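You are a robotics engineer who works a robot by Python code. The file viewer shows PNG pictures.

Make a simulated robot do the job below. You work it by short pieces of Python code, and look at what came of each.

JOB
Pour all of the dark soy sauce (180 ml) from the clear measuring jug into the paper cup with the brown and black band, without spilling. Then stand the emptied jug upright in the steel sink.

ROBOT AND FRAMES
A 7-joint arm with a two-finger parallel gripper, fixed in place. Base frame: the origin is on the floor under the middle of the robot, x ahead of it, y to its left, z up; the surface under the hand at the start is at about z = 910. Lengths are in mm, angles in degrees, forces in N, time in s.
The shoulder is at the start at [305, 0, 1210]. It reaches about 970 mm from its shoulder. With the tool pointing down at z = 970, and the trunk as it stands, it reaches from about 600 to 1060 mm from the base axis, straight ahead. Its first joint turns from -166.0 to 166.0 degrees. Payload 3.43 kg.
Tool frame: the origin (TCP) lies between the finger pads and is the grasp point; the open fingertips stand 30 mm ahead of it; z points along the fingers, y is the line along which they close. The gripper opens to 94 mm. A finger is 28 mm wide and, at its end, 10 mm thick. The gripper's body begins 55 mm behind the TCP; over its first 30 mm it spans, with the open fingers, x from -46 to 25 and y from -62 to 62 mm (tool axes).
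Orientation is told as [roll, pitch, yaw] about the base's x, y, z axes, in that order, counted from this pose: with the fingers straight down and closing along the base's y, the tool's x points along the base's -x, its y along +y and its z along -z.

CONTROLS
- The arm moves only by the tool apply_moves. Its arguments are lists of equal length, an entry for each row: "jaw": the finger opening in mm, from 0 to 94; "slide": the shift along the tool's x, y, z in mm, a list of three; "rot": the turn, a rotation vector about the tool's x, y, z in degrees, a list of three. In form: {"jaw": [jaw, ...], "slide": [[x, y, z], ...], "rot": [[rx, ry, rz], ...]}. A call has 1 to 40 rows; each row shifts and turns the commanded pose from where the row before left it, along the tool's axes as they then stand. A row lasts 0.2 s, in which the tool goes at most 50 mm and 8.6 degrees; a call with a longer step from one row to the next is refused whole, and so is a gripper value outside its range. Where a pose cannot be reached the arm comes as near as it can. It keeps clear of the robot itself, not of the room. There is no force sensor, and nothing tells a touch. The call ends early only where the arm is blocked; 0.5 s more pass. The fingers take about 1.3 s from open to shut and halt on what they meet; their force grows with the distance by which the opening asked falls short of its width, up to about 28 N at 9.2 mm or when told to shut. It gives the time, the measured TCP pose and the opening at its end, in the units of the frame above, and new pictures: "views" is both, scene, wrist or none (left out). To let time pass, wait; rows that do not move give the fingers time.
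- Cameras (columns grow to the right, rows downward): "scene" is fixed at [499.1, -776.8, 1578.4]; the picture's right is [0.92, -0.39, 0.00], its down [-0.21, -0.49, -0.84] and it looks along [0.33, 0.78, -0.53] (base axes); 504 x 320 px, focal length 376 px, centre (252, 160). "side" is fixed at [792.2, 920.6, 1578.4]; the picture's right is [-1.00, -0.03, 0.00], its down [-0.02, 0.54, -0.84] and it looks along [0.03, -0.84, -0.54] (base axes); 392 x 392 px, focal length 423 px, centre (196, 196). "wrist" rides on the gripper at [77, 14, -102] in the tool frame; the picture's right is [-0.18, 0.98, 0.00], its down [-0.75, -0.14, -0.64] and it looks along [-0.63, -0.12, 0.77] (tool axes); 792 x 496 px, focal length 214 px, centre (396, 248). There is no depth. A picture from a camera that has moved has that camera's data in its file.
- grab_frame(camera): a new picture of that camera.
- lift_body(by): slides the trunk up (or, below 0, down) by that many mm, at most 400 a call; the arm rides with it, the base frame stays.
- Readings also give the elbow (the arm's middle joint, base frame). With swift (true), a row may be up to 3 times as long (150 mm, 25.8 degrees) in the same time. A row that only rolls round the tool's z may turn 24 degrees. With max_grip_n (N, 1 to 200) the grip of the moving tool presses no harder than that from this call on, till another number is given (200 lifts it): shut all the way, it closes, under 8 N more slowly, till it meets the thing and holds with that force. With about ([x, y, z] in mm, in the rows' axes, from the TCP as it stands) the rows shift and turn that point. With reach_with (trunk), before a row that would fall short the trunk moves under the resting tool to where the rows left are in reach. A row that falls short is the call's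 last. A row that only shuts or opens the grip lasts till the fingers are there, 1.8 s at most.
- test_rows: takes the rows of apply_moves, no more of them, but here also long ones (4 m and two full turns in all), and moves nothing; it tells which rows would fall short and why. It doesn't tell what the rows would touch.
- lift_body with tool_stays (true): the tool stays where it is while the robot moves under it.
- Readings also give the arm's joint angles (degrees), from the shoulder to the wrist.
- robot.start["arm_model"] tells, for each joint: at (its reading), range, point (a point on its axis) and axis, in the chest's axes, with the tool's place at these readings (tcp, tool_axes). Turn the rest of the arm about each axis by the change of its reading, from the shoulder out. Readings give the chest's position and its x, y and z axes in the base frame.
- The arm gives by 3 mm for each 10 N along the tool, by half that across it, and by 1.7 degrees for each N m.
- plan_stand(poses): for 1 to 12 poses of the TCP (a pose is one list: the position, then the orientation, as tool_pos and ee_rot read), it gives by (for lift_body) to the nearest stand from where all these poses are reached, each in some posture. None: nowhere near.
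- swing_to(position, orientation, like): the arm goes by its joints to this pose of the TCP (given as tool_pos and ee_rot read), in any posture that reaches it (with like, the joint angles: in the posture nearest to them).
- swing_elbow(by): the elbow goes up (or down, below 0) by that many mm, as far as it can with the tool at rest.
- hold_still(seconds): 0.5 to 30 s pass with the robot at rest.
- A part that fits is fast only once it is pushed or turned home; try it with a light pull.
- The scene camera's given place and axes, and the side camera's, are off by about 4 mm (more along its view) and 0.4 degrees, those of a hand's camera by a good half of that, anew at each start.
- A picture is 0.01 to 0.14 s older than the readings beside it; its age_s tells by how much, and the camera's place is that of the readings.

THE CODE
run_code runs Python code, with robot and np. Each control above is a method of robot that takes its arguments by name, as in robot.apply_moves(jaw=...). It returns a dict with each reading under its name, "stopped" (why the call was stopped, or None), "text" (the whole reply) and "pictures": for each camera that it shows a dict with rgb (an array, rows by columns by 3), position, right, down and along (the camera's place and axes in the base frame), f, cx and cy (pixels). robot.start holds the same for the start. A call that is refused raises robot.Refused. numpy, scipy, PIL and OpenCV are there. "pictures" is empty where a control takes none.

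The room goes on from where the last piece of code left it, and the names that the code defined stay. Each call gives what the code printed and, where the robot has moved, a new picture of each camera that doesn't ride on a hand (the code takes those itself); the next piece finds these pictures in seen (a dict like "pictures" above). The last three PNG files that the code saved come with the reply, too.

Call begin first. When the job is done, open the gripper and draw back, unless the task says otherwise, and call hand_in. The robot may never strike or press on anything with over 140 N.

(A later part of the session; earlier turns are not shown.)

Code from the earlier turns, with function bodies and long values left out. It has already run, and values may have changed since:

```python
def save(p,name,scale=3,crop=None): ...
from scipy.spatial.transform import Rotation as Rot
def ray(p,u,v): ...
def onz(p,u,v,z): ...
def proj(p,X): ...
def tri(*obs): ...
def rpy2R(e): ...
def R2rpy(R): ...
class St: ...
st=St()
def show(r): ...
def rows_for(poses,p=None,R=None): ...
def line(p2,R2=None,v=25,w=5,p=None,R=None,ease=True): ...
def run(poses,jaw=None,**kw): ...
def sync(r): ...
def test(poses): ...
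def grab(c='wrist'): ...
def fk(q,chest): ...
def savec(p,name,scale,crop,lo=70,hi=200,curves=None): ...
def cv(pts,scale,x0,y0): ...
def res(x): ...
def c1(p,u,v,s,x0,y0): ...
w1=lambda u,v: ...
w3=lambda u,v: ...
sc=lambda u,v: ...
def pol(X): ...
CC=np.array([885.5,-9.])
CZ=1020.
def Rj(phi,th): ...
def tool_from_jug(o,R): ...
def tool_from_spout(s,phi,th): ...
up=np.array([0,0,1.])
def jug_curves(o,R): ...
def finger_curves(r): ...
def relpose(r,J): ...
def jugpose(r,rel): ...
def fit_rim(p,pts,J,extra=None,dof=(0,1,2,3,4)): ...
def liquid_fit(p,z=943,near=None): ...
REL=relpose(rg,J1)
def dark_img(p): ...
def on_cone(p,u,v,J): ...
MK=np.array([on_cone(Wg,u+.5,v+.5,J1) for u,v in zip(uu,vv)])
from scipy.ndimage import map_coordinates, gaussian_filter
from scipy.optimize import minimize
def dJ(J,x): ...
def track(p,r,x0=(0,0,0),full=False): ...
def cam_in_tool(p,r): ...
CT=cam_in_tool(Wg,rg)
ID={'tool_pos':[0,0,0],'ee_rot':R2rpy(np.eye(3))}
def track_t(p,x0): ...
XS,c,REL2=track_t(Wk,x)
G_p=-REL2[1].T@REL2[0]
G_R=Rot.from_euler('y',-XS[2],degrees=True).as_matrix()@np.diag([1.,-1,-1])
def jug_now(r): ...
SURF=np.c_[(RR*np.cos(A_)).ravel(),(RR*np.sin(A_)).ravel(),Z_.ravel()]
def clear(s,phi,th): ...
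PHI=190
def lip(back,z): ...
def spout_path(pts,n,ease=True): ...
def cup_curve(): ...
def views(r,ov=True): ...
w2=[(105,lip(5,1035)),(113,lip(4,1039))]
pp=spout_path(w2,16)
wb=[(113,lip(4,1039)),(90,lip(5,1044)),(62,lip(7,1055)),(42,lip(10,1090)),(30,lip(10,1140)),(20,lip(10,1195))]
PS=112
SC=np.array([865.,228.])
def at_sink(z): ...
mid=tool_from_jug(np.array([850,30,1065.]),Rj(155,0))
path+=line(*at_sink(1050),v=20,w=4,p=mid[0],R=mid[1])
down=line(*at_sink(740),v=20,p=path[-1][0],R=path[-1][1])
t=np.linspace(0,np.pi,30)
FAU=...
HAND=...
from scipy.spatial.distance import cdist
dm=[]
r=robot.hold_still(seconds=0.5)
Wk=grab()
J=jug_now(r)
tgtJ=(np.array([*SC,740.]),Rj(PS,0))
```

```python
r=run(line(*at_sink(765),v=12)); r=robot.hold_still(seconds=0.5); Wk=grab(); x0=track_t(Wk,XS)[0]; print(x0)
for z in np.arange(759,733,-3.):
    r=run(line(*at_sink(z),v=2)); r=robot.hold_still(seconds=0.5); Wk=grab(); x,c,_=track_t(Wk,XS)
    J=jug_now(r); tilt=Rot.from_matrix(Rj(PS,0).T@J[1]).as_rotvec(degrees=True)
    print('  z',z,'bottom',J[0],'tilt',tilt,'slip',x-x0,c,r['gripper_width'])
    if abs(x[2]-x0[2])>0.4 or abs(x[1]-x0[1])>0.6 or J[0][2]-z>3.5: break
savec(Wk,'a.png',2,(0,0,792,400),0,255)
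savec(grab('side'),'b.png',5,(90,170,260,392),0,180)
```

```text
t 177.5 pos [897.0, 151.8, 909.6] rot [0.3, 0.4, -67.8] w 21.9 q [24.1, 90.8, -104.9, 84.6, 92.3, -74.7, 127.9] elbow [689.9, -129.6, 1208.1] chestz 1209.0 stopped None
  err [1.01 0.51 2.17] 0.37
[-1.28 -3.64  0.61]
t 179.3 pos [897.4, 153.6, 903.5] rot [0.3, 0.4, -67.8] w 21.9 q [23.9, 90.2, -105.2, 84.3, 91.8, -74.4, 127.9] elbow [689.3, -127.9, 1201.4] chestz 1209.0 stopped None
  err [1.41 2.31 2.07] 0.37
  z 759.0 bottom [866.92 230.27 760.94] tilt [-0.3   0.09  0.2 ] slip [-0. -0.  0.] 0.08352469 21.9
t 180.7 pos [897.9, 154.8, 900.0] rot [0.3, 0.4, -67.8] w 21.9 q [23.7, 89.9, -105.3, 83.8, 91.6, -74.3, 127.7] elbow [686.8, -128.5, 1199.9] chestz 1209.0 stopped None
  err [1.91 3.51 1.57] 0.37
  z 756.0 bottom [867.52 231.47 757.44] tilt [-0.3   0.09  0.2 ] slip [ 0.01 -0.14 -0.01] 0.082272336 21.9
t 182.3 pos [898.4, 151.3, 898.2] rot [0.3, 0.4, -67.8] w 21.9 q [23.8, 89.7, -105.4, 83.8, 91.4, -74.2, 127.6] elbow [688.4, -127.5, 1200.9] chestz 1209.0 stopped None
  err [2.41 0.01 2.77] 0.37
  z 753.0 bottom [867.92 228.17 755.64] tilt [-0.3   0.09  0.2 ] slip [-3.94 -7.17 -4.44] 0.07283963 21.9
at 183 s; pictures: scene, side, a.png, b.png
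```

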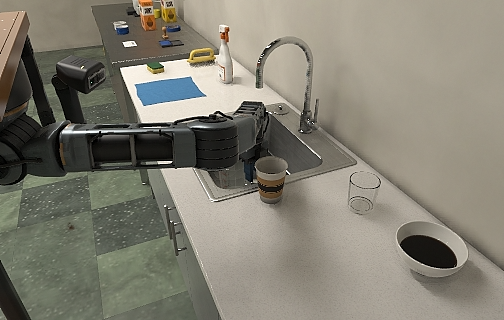

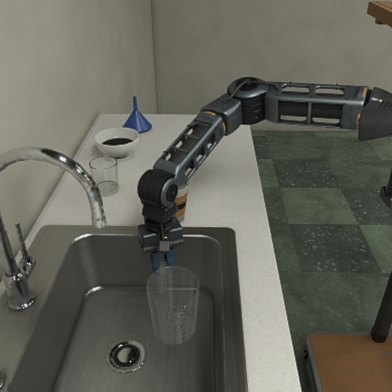

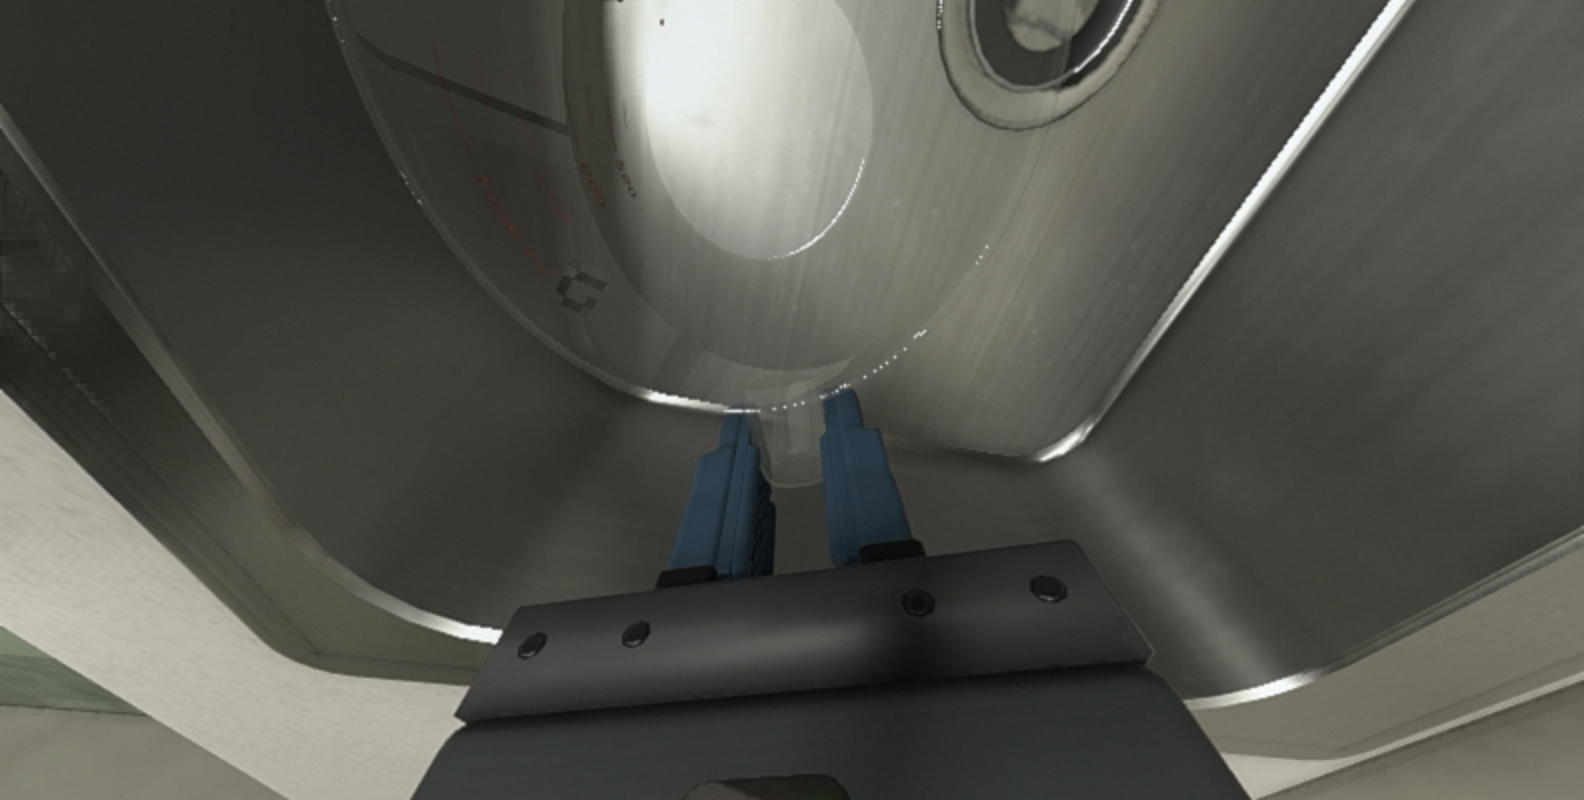

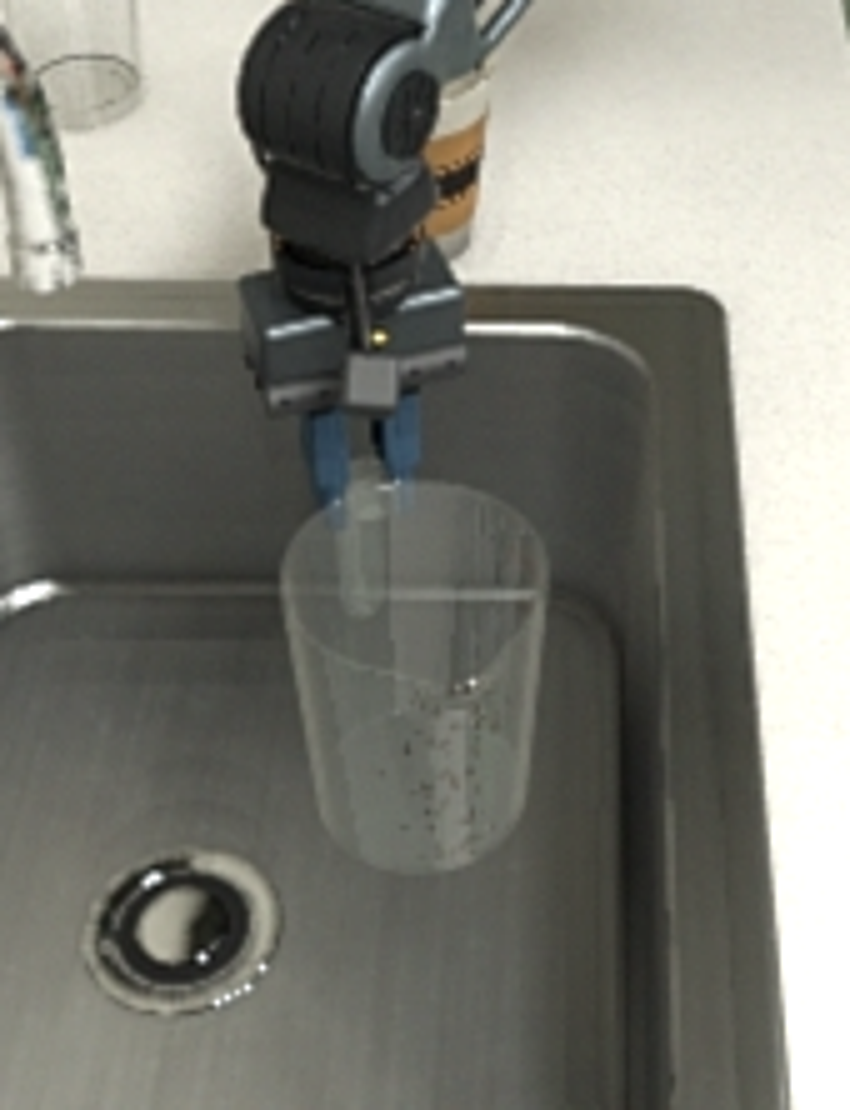

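```python
def track2(p,x0):
    a=p['rgb'].astype(np.float32); d=gaussian_filter((a[:,:,0]-a[:,:,1])/(a[:,:,1]+20),0.9); J=jugpose(ID,REL); x=np.array(x0,float)
    def cost(x):
        j=dJ(J,x); uv=proj(CT,j[0]+MK@j[1].T)-.5
        return -map_coordinates(d,[uv[:,1],uv[:,0]],order=1).mean()
    x=minimize(cost,x,method='Nelder-Mead',options=dict(initial_simplex=x+np.vstack([np.zeros(3),np.eye(3)*0.4]),xatol=.01,fatol=1e-6)).x
    return x,-cost(x)
x0,c=track2(Wk,XS); print(x0,c); x=x0
for z in np.arange(750,731,-2.5):
    r=run(line(*at_sink(z),v=2)); r=robot.hold_still(seconds=0.5); Wk=grab(); x,c=track2(Wk,x)
    J=jug_now(r); tilt=Rot.from_matrix(Rj(PS,0).T@J[1]).as_rotvec(degrees=True)
    print('  z',z,'bottom',J[0],'tilt',tilt,'slip',x-x0,c,r['gripper_width'])
    if abs(x[2]-x0[2])>0.5 or abs(x[1]-x0[1])>0.7 or J[0][2]-z>4.5 or abs(tilt[1]-0.09)>0.5: break
savec(Wk,'a.png',2,(0,0,792,400),0,255)
savec(grab('side'),'b.png',5,(90,170,260,392),0,180)
```

```text
[-1.28 -3.6   0.64] 0.11449814
t 183.6 pos [897.1, 152.3, 893.7] rot [0.3, 0.4, -67.8] w 21.9 q [23.8, 89.3, -105.5, 83.9, 91.0, -74.0, 127.8] elbow [689.5, -129.2, 1197.3] chestz 1209.0 stopped None
  err [1.11 1.01 1.27] 0.37
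  z 750.0 bottom [866.82 228.97 751.34] tilt [-0.3   0.09  0.2 ] slip [-0.03 -0.18 -0.08] 0.11416495 21.9
t 184.8 pos [897.8, 153.3, 891.9] rot [0.3, 0.4, -67.8] w 21.9 q [23.8, 89.1, -105.6, 83.6, 90.9, -73.9, 127.7] elbow [689.7, -129.2, 1193.8] chestz 1209.0 stopped None
  err [1.81 2.01 1.97] 0.37
  z 747.5 bottom [867.22 230.07 749.34] tilt [-0.3   0.09  0.2 ] slip [-0.03 -0.11 -0.04] 0.11315435 21.9
t 186.1 pos [897.9, 153.8, 889.9] rot [0.3, 0.4, -67.8] w 21.9 q [23.6, 88.9, -105.6, 83.5, 90.8, -73.8, 127.7] elbow [689.0, -127.0, 1194.8] chestz 1209.0 stopped None
  err [1.91 2.51 2.47] 0.37
  z 745.0 bottom [867.32 230.47 747.44] tilt [-0.3   0.09  0.2 ] slip [-0.   -0.08 -0.04] 0.11290069 21.9
t 187.6 pos [897.0, 152.1, 887.0] rot [0.3, 0.4, -67.8] w 21.9 q [23.7, 88.7, -105.7, 83.6, 90.5, -73.7, 127.7] elbow [687.7, -125.6, 1193.6] chestz 1209.0 stopped None
  err [1.01 0.81 2.07] 0.37
  z 742.5 bottom [866.52 228.77 744.44] tilt [-0.3   0.09  0.2 ] slip [-0.01 -0.15 -0.05] 0.11221968 21.9
t 188.8 pos [896.4, 152.5, 884.3] rot [0.3, 0.4, -67.8] w 21.9 q [23.8, 88.5, -105.8, 83.4, 90.4, -73.6, 127.6] elbow [688.1, -128.7, 1190.9] chestz 1209.0 stopped None
  err [0.41 1.21 1.87] 0.37
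  z 740.0 bottom [866.12 229.07 742.04] tilt [-0.3   0.09  0.2 ] slip [-0.03 -0.16 -0.07] 0.11342986 21.9
t 190.0 pos [898.7, 151.3, 882.3] rot [0.3, 0.5, -67.8] w 21.9 q [23.6, 88.2, -105.9, 83.1, 90.3, -73.5, 127.4] elbow [687.9, -124.6, 1185.3] chestz 1209.1 stopped None
  err [2.71 0.01 2.37] 0.36
  z 737.5 bottom [868.03 228.2  739.88] tilt [-0.3  -0.01  0.2 ] slip [ 0.   -0.04 -0.02] 0.11109634 21.9
t 191.1 pos [898.2, 152.5, 882.8] rot [-0.1, 0.8, -67.8] w 21.9 q [23.6, 88.0, -105.7, 82.7, 90.5, -73.6, 127.0] elbow [686.3, -127.3, 1190.2] chestz 1209.2 stopped None
  err [2.21 1.21 5.37] 0.38
  z 735.0 bottom [866.42 229.81 740.81] tilt [ 0.1  -0.31  0.2 ] slip [-0.   -0.11 -0.05] 0.11220488 21.9
at 192 s; pictures: scene, side, a.png, b.png
```

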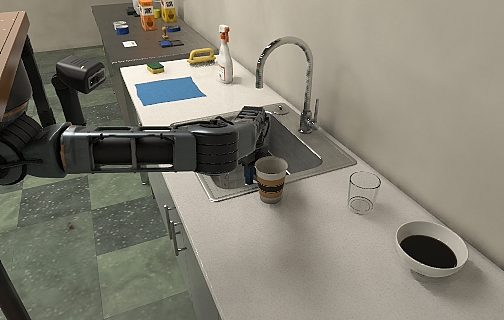

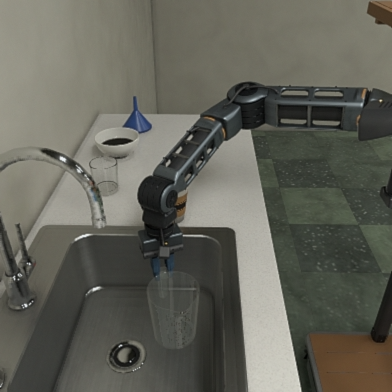

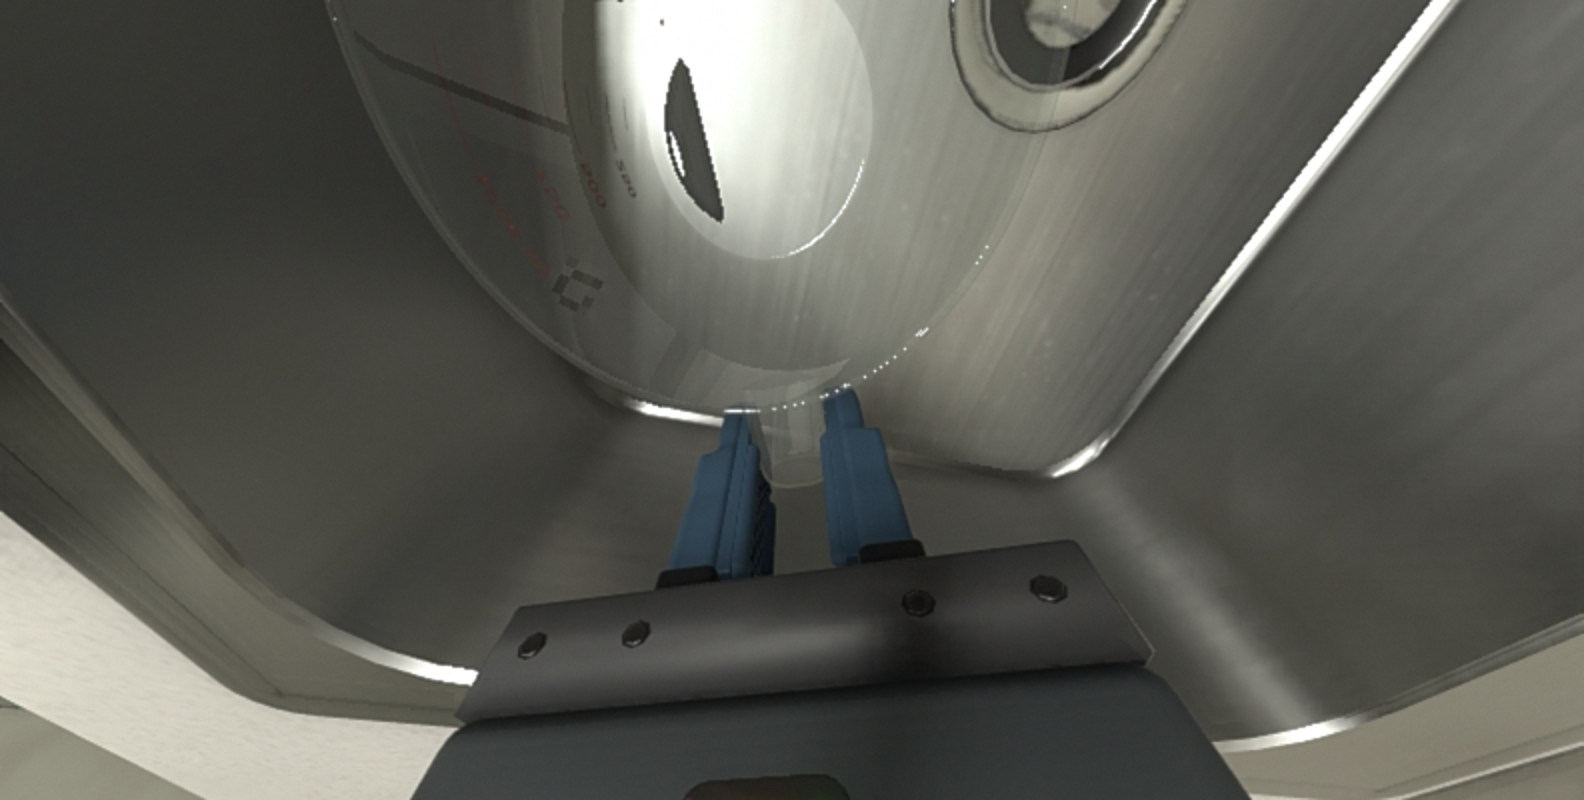

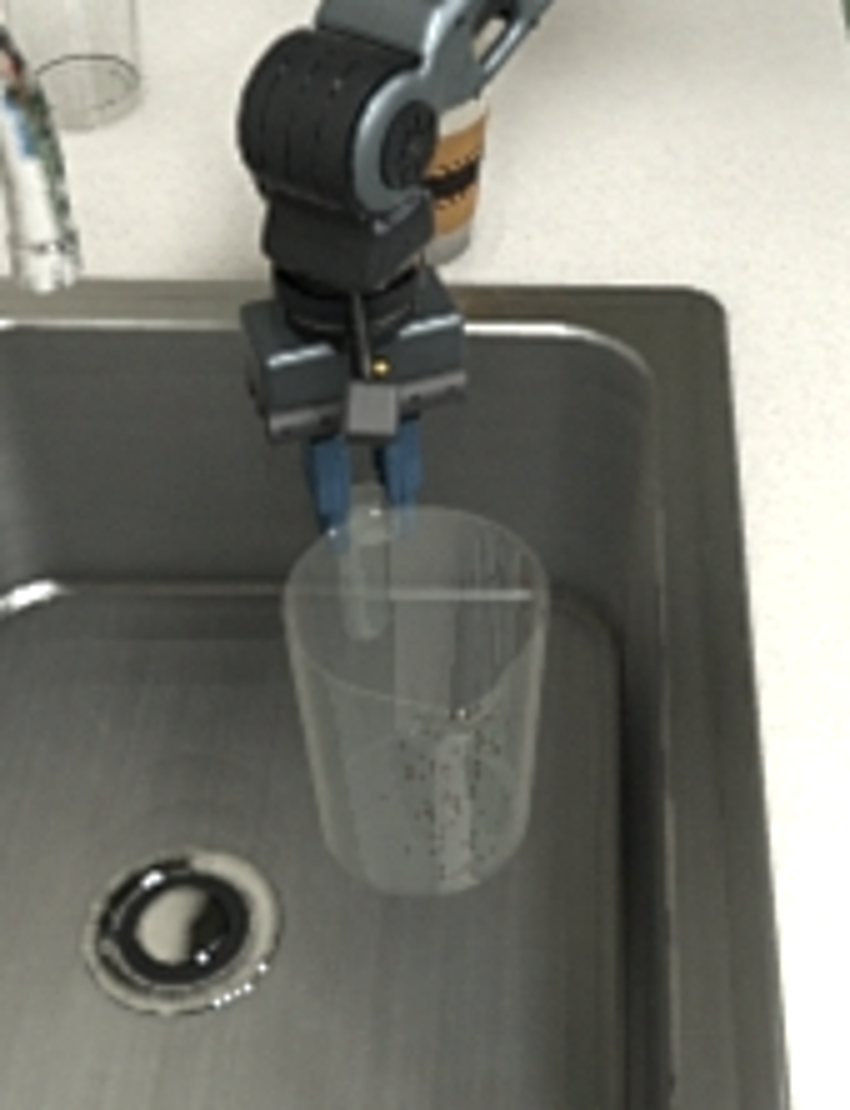

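```python
r=run(line(*at_sink(736.5),v=2))
r=run([(st.p,st.R)],jaw=28); r=robot.hold_still(seconds=0.7)
r=run([(st.p,st.R)],jaw=56); r=robot.hold_still(seconds=1.0); Wr=grab()
r=run(line(st.p+up*70,v=8)); r=robot.hold_still(seconds=0.5); Wk=grab()
savec(Wr,'a.png',2,(0,0,792,400),0,255); savec(Wk,'c.png',2,(0,0,792,400),0,255)
savec(grab('side'),'b.png',5,(90,170,260,392),0,180,jug_curves(np.array([866.5,229.5,740]),Rj(PS,0))[:2])
```

```text
t 192.2 pos [897.0, 153.1, 882.0] rot [0.2, 0.7, -68.0] w 21.9 q [23.7, 88.1, -105.7, 83.1, 90.3, -73.5, 127.5] elbow [689.5, -128.8, 1187.7] chestz 1209.0 stopped None
  err [1.01 1.81 3.07] 0.29
t 193.0 pos [896.8, 153.0, 881.0] rot [0.1, 0.7, -67.8] w 27.9 q [23.7, 88.0, -105.7, 83.1, 90.3, -73.6, 127.4] elbow [690.4, -124.8, 1185.2] chestz 1209.1 stopped None
  err [0.81 1.71 2.07] 0.3
t 194.7 pos [896.8, 153.5, 881.4] rot [0.1, 0.7, -67.8] w 55.8 q [23.6, 88.0, -105.7, 83.0, 90.3, -73.7, 127.4] elbow [690.9, -126.5, 1186.8] chestz 1209.1 stopped None
  err [0.81 2.21 2.47] 0.3
t 199.0 pos [897.7, 151.3, 953.2] rot [0.1, 0.7, -67.8] w 55.8 q [24.9, 92.3, -101.9, 85.5, 93.8, -77.8, 127.7] elbow [686.6, -134.2, 1231.7] chestz 1220.1 stopped None
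  err [1.71 0.01 4.27] 0.3
at 199 s; pictures: scene, side, a.png, c.png, b.png
```

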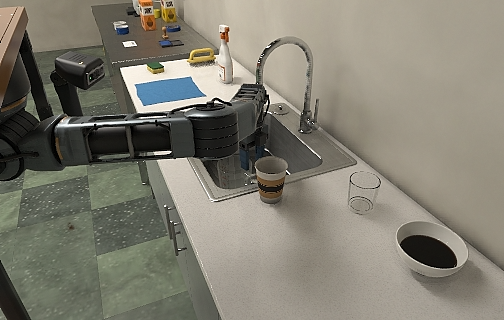

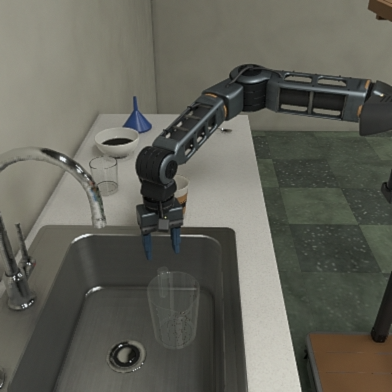

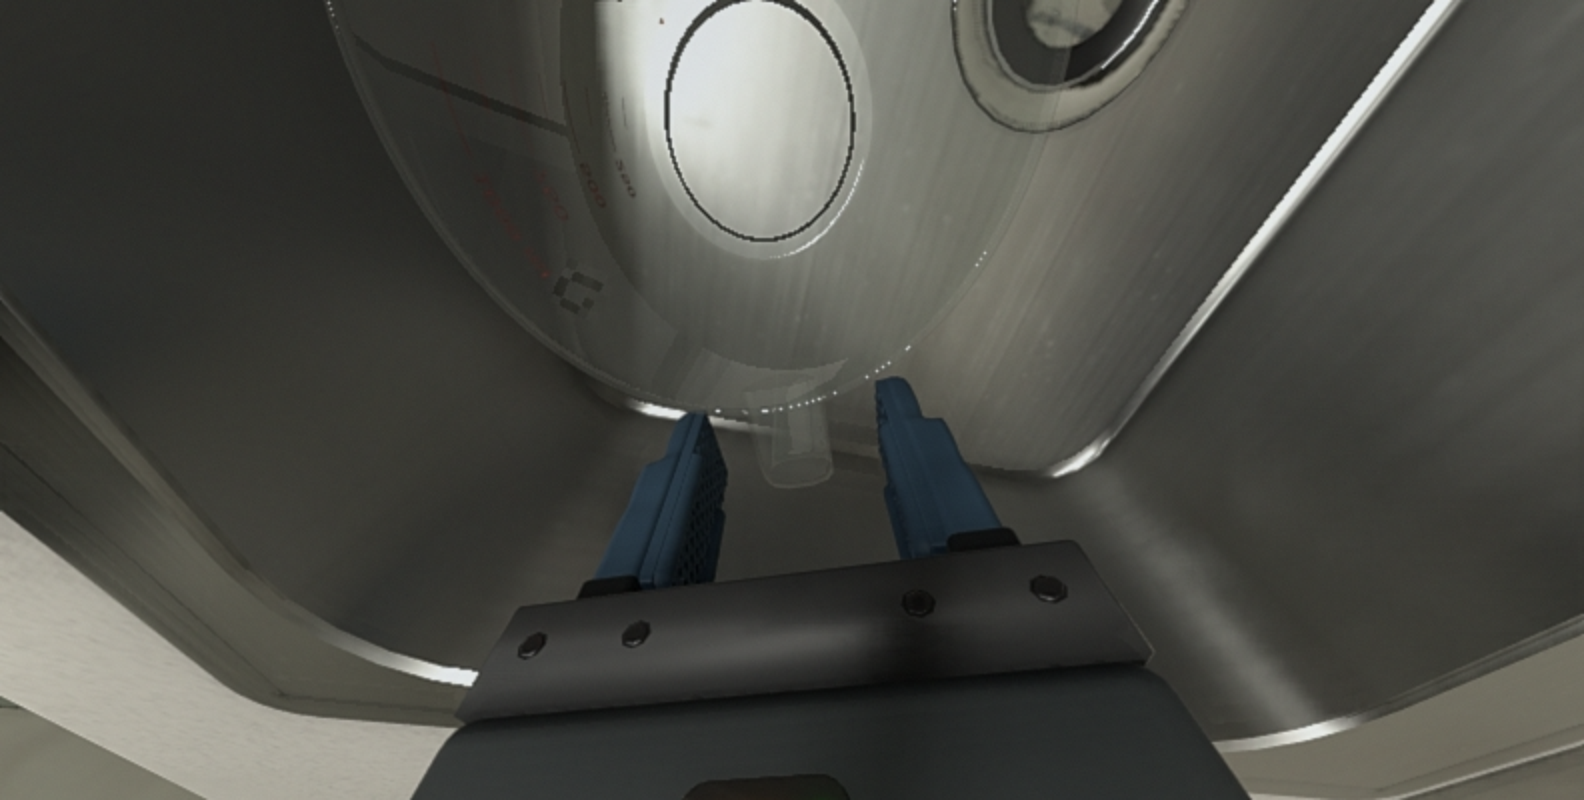

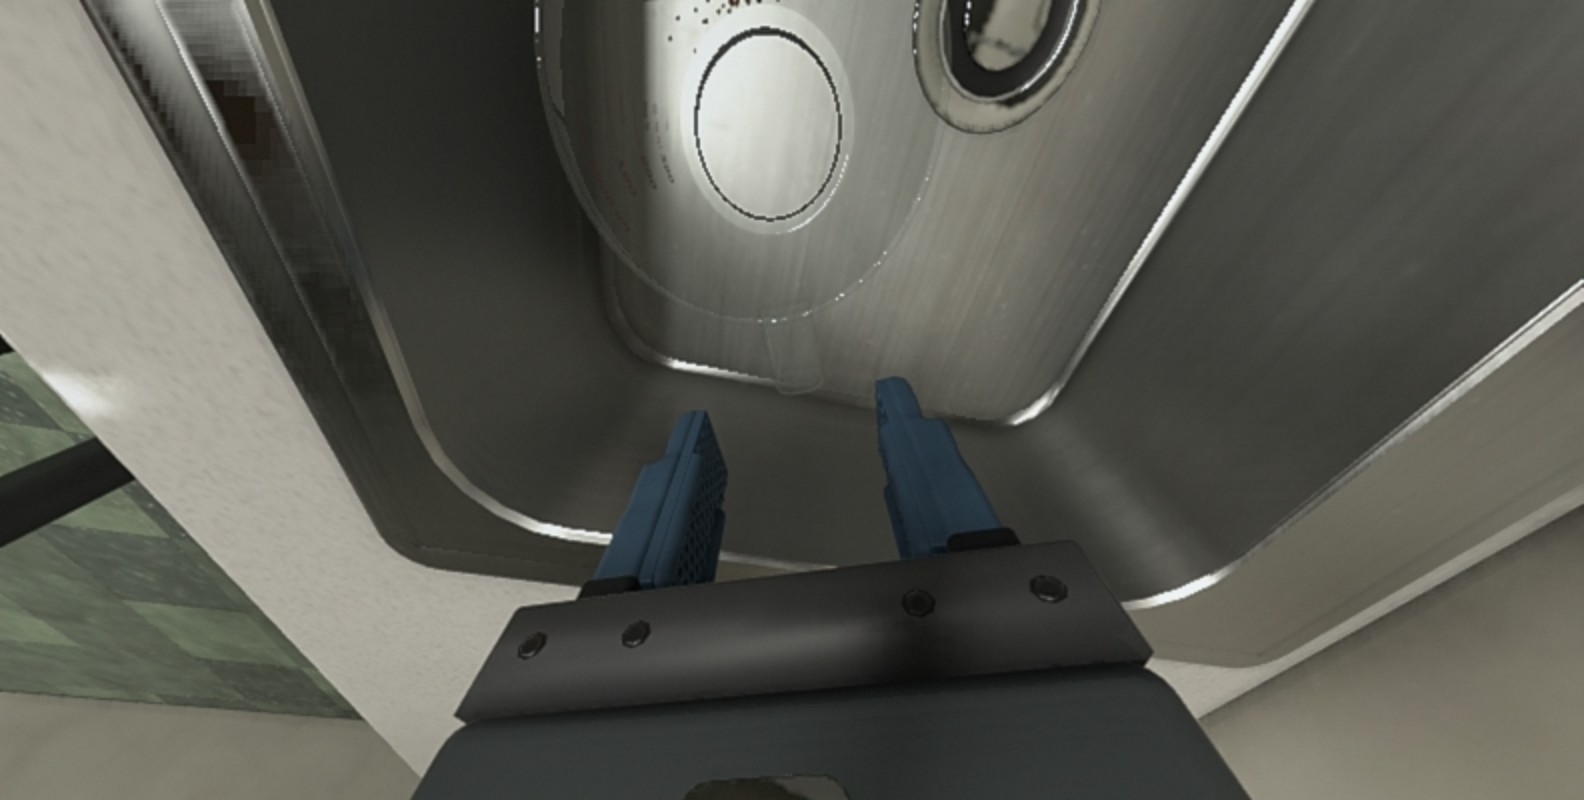

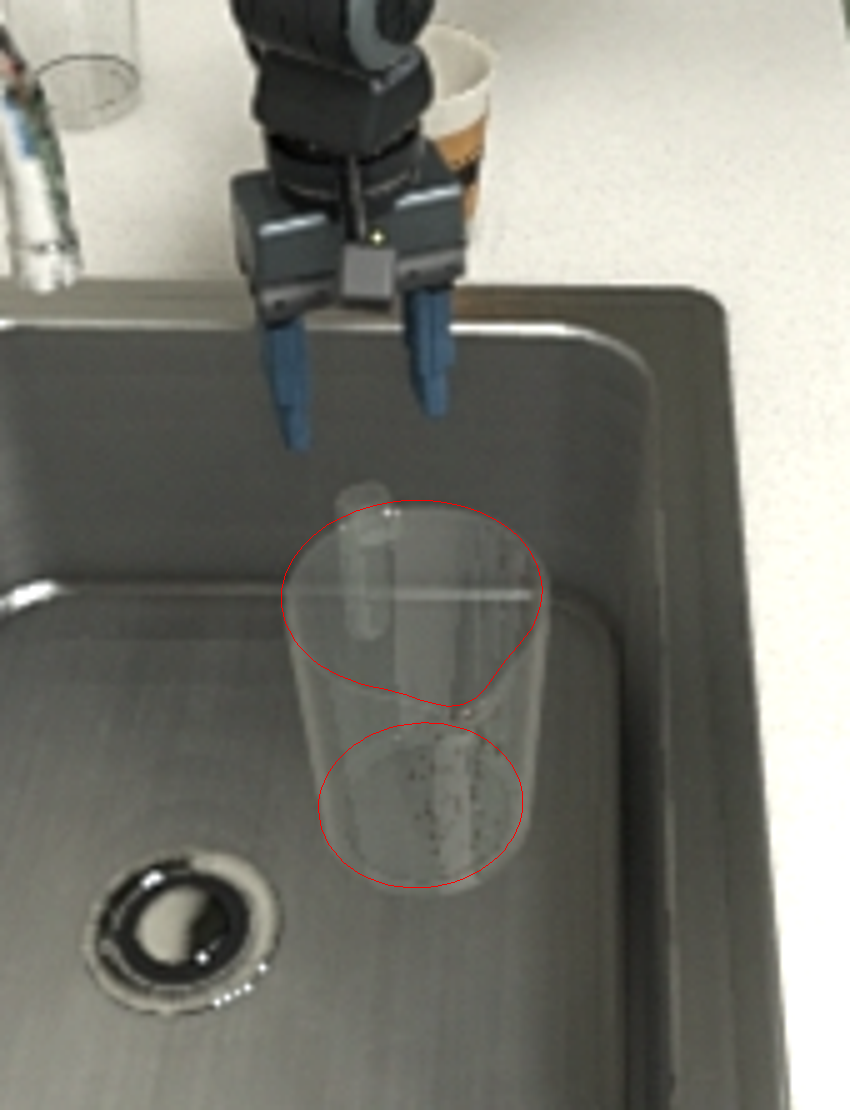

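```python
r=run(line([890,140,1160],v=25),jaw=94)
r=run(line([850,-10,1160],rpy2R([0,0,0]),v=25,w=6)); r=robot.hold_still(seconds=0.7); We=grab()
r=run(line([910,-20,1150],rpy2R([0,0,0]),v=20,w=6)); r=robot.hold_still(seconds=0.7); Wf=grab()
save(We,'a.png',2); savec(Wf,'b.png',6,(330,40,490,200),0,255)
for z in (950,960,965,970,975,980):
    try: print(z,liquid_fit(Wf,z,CC))
    except Exception as e: print(e)
```

```text
t 202.5 pos [890.0, 140.2, 1162.2] rot [0.0, 0.7, -67.8] w 93.9 q [27.2, 107.2, -88.9, 83.9, 107.5, -92.4, 125.1] elbow [663.1, -138.6, 1340.9] chestz 1220.5 stopped None
  err [0.  0.2 2.2] 0.29
t 206.6 pos [850.0, -10.3, 1162.0] rot [0.3, -0.3, -0.2] w 93.9 q [47.6, 102.2, -80.3, 97.2, 103.4, -97.4, 51.7] elbow [598.4, -262.2, 1314.3] chestz 1218.0 stopped None
  err [ 0.  -0.3  2. ] 0.47
t 208.7 pos [910.0, -19.8, 1151.4] rot [0.3, -0.2, -0.2] w 93.9 q [41.9, 100.5, -82.2, 83.9, 99.8, -98.3, 43.7] elbow [622.2, -235.3, 1297.8] chestz 1218.0 stopped None
  err [0.  0.2 1.4] 0.41
950 (array([889.22,  -8.97,  35.97]), np.float64(0.4945485016935642))
960 (array([887.39,  -8.81,  34.78]), np.float64(0.478219838839722))
965 (array([886.47,  -8.72,  34.19]), np.float64(0.4700555371200338))
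970 (array([885.56,  -8.64,  33.59]), np.float64(0.4618912551988724))
975 (array([884.64,  -8.56,  33.  ]), np.float64(0.4537269950867371))
980 (array([883.72,  -8.48,  32.41]), np.float64(0.44556275775113957))
at 209 s; pictures: scene, side, a.png, b.png
```

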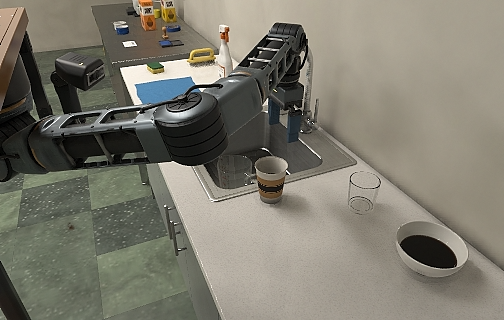

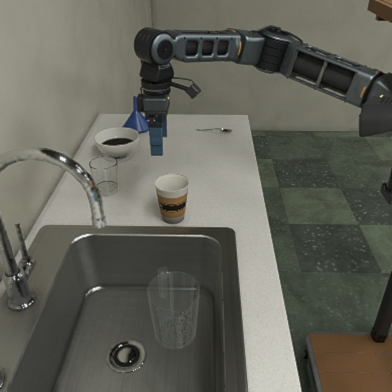

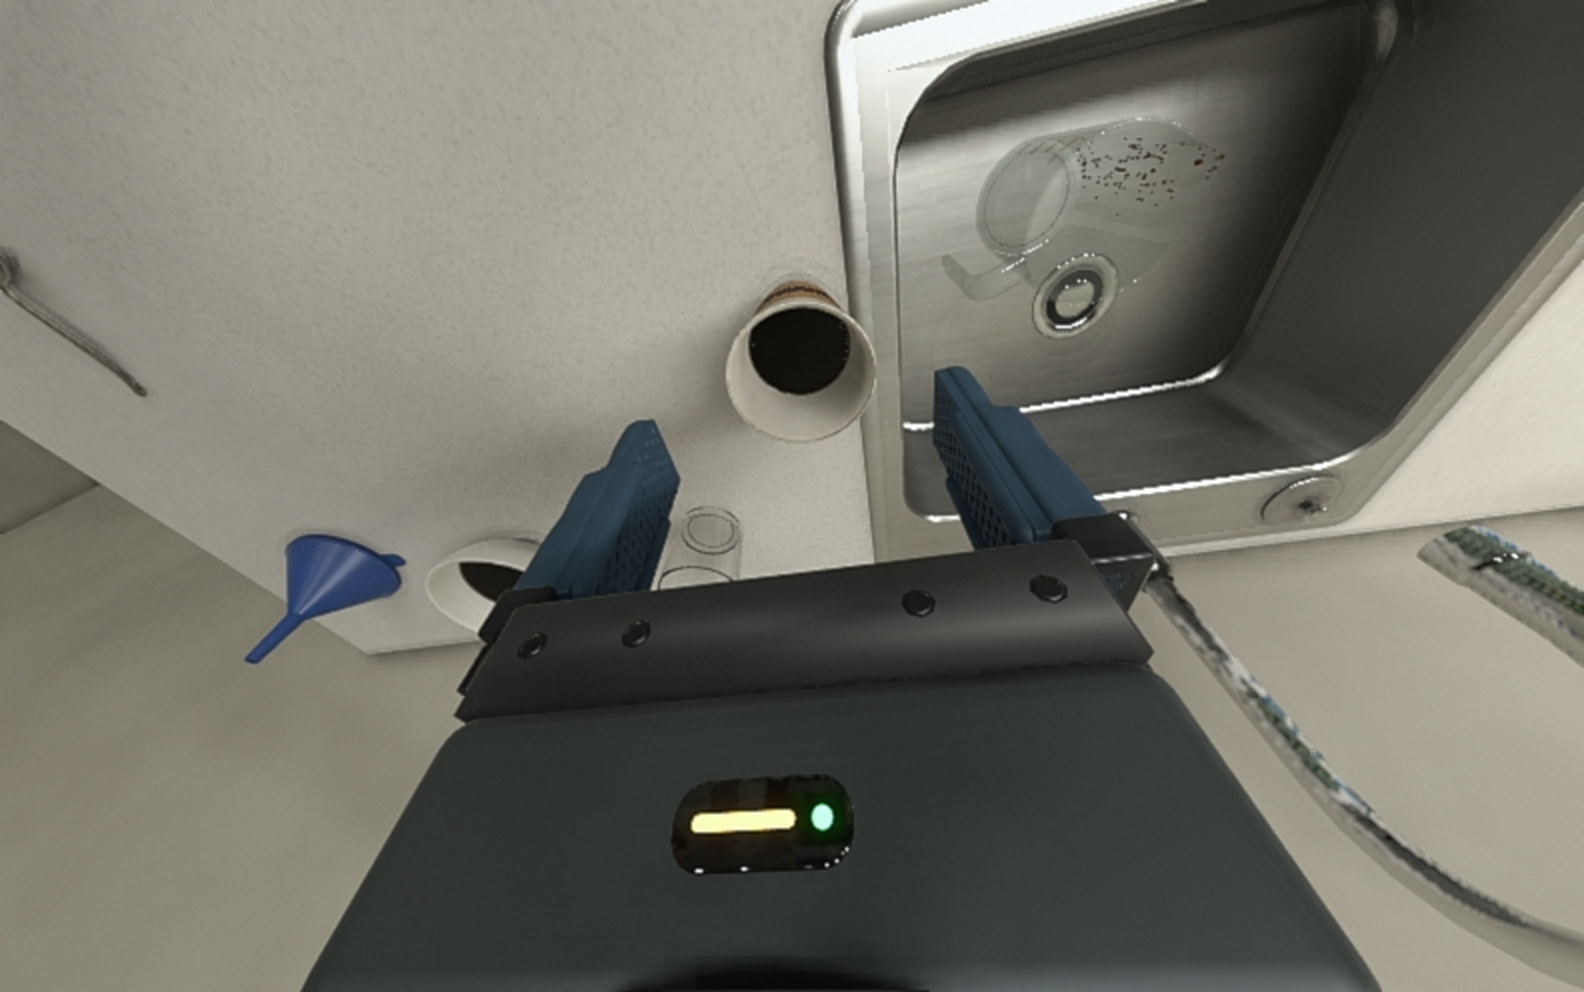

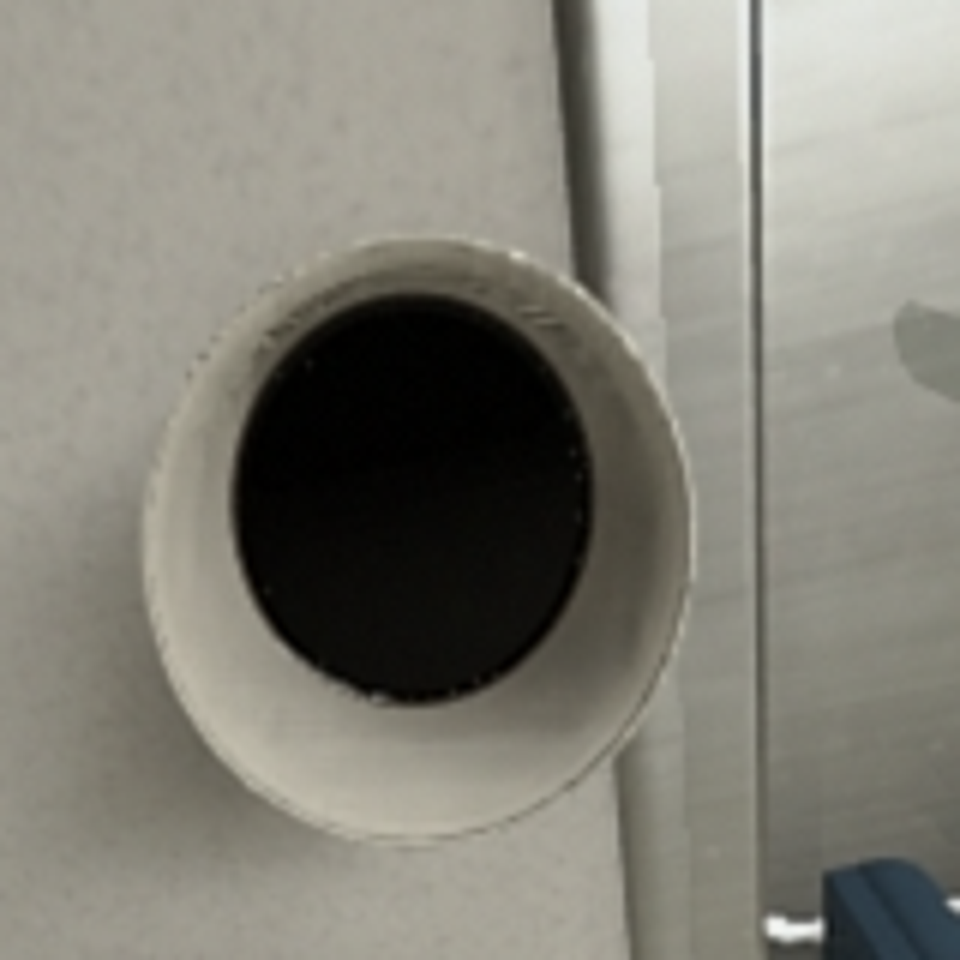

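```python
r=run(line([740,-20,1310],rpy2R([0,0,0]),v=30)); r=robot.hold_still(seconds=2)
save(grab('scene'),'a.png',3); save(grab('side'),'b.png',3); save(grab(),'c.png',2)
```

```text
t 212.2 pos [740.8, -20.7, 1311.8] rot [0.3, -0.4, -0.2] w 93.9 q [57.1, 112.5, -63.0, 105.1, 120.0, -107.2, 58.5] elbow [534.4, -289.7, 1392.3] chestz 1219.3 stopped None
  err [ 0.8 -0.7  1.8] 0.54
at 214 s; pictures: scene, side, a.png, b.png, c.png
```

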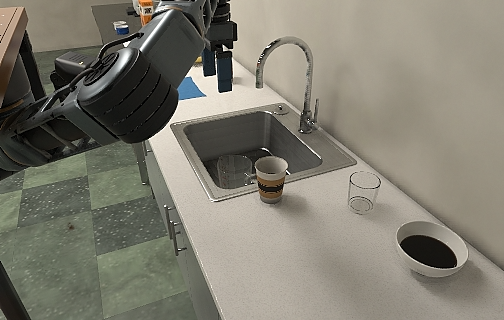

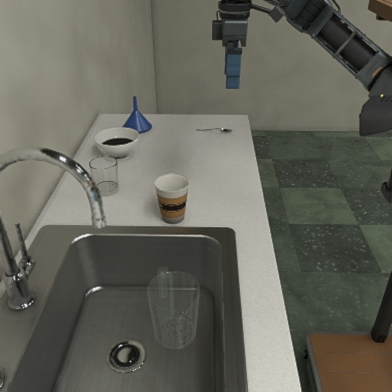

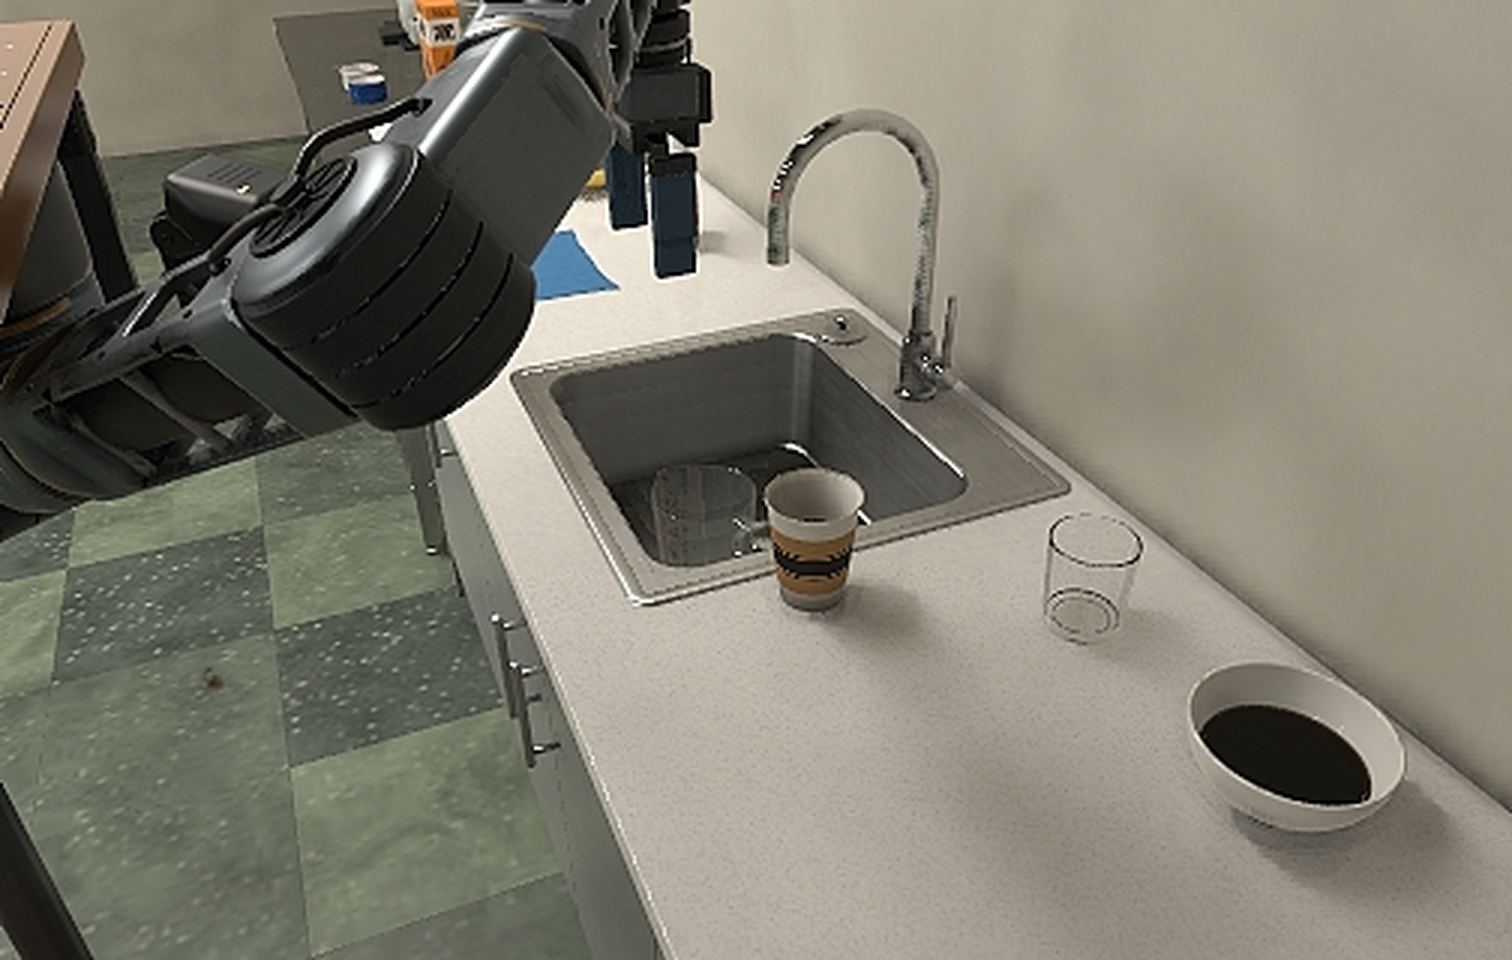

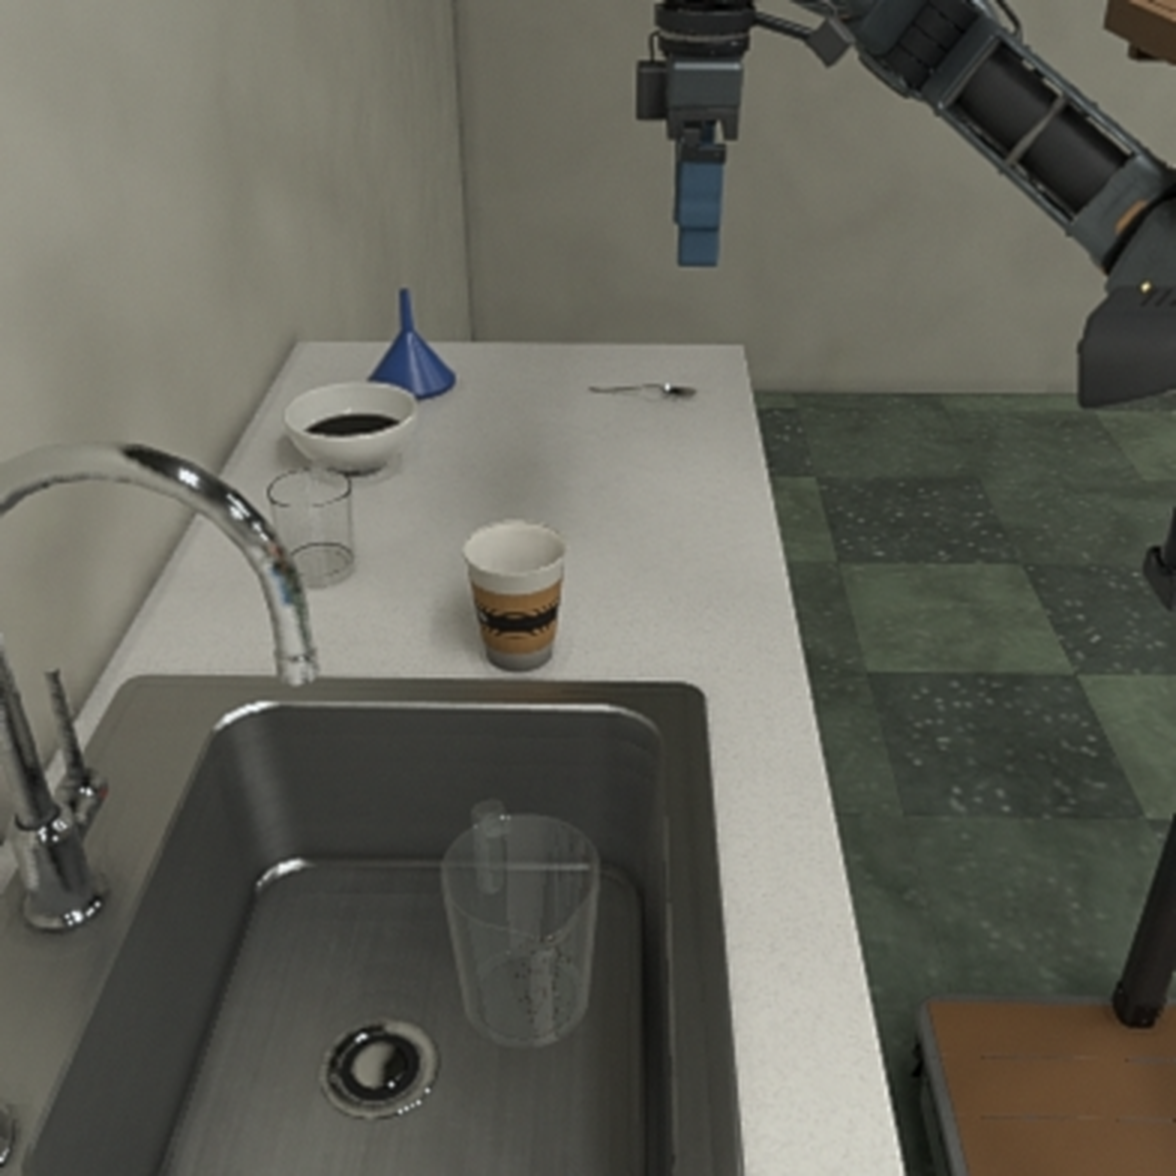

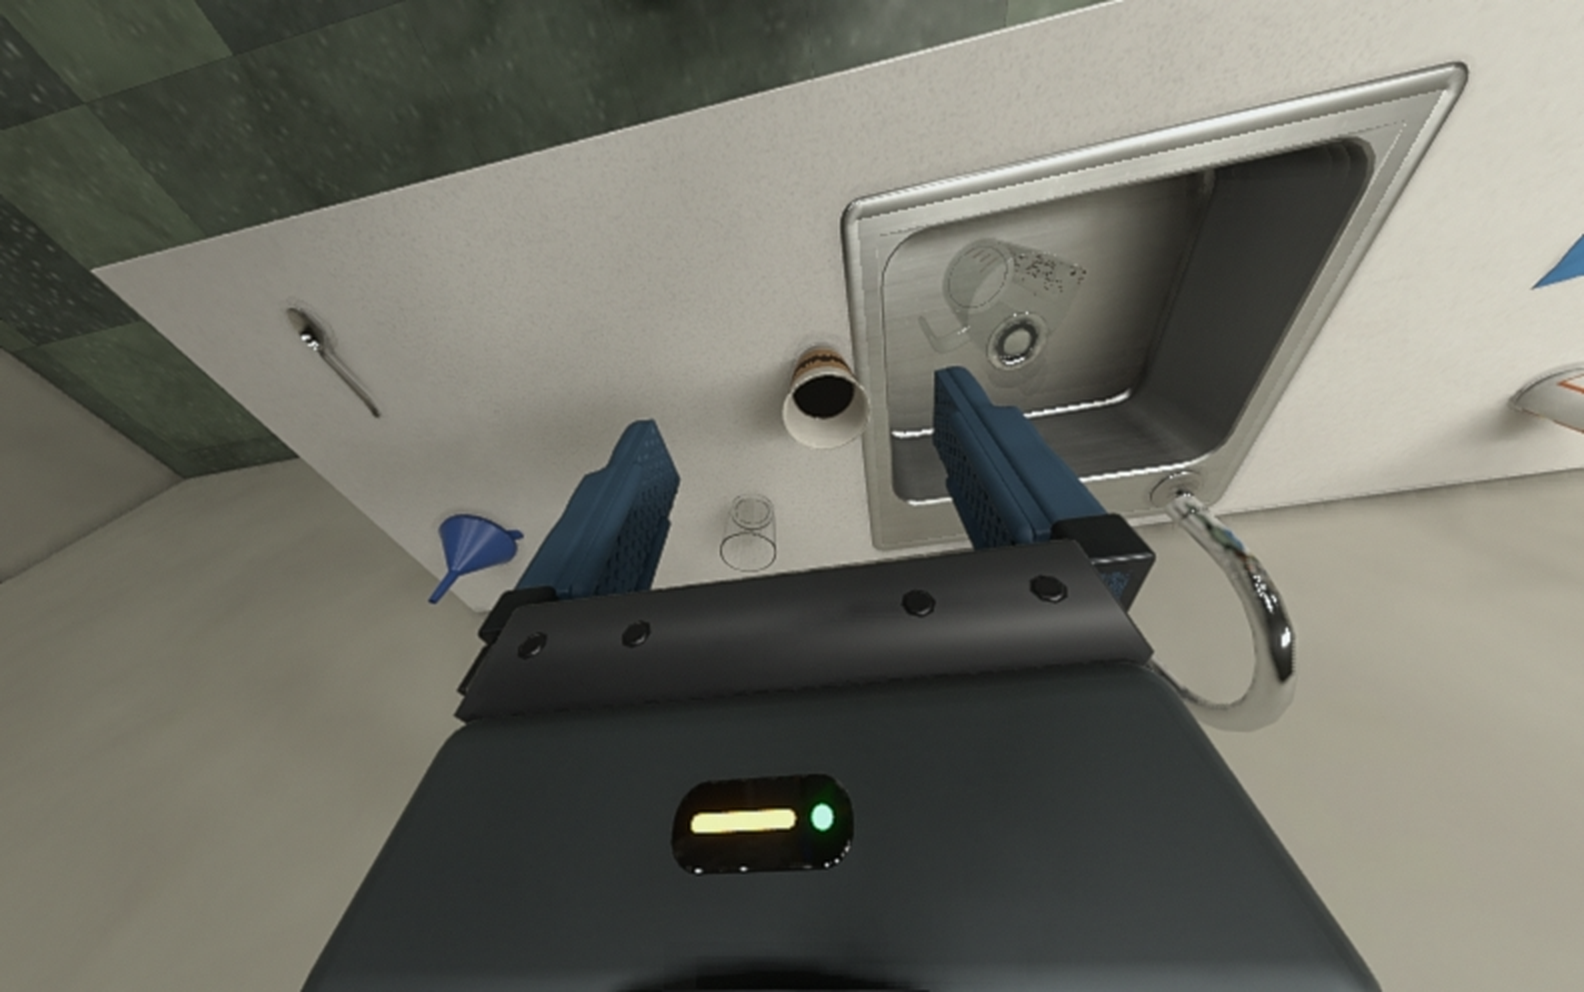

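Request:
hand_in()

```text
Handed in.
```

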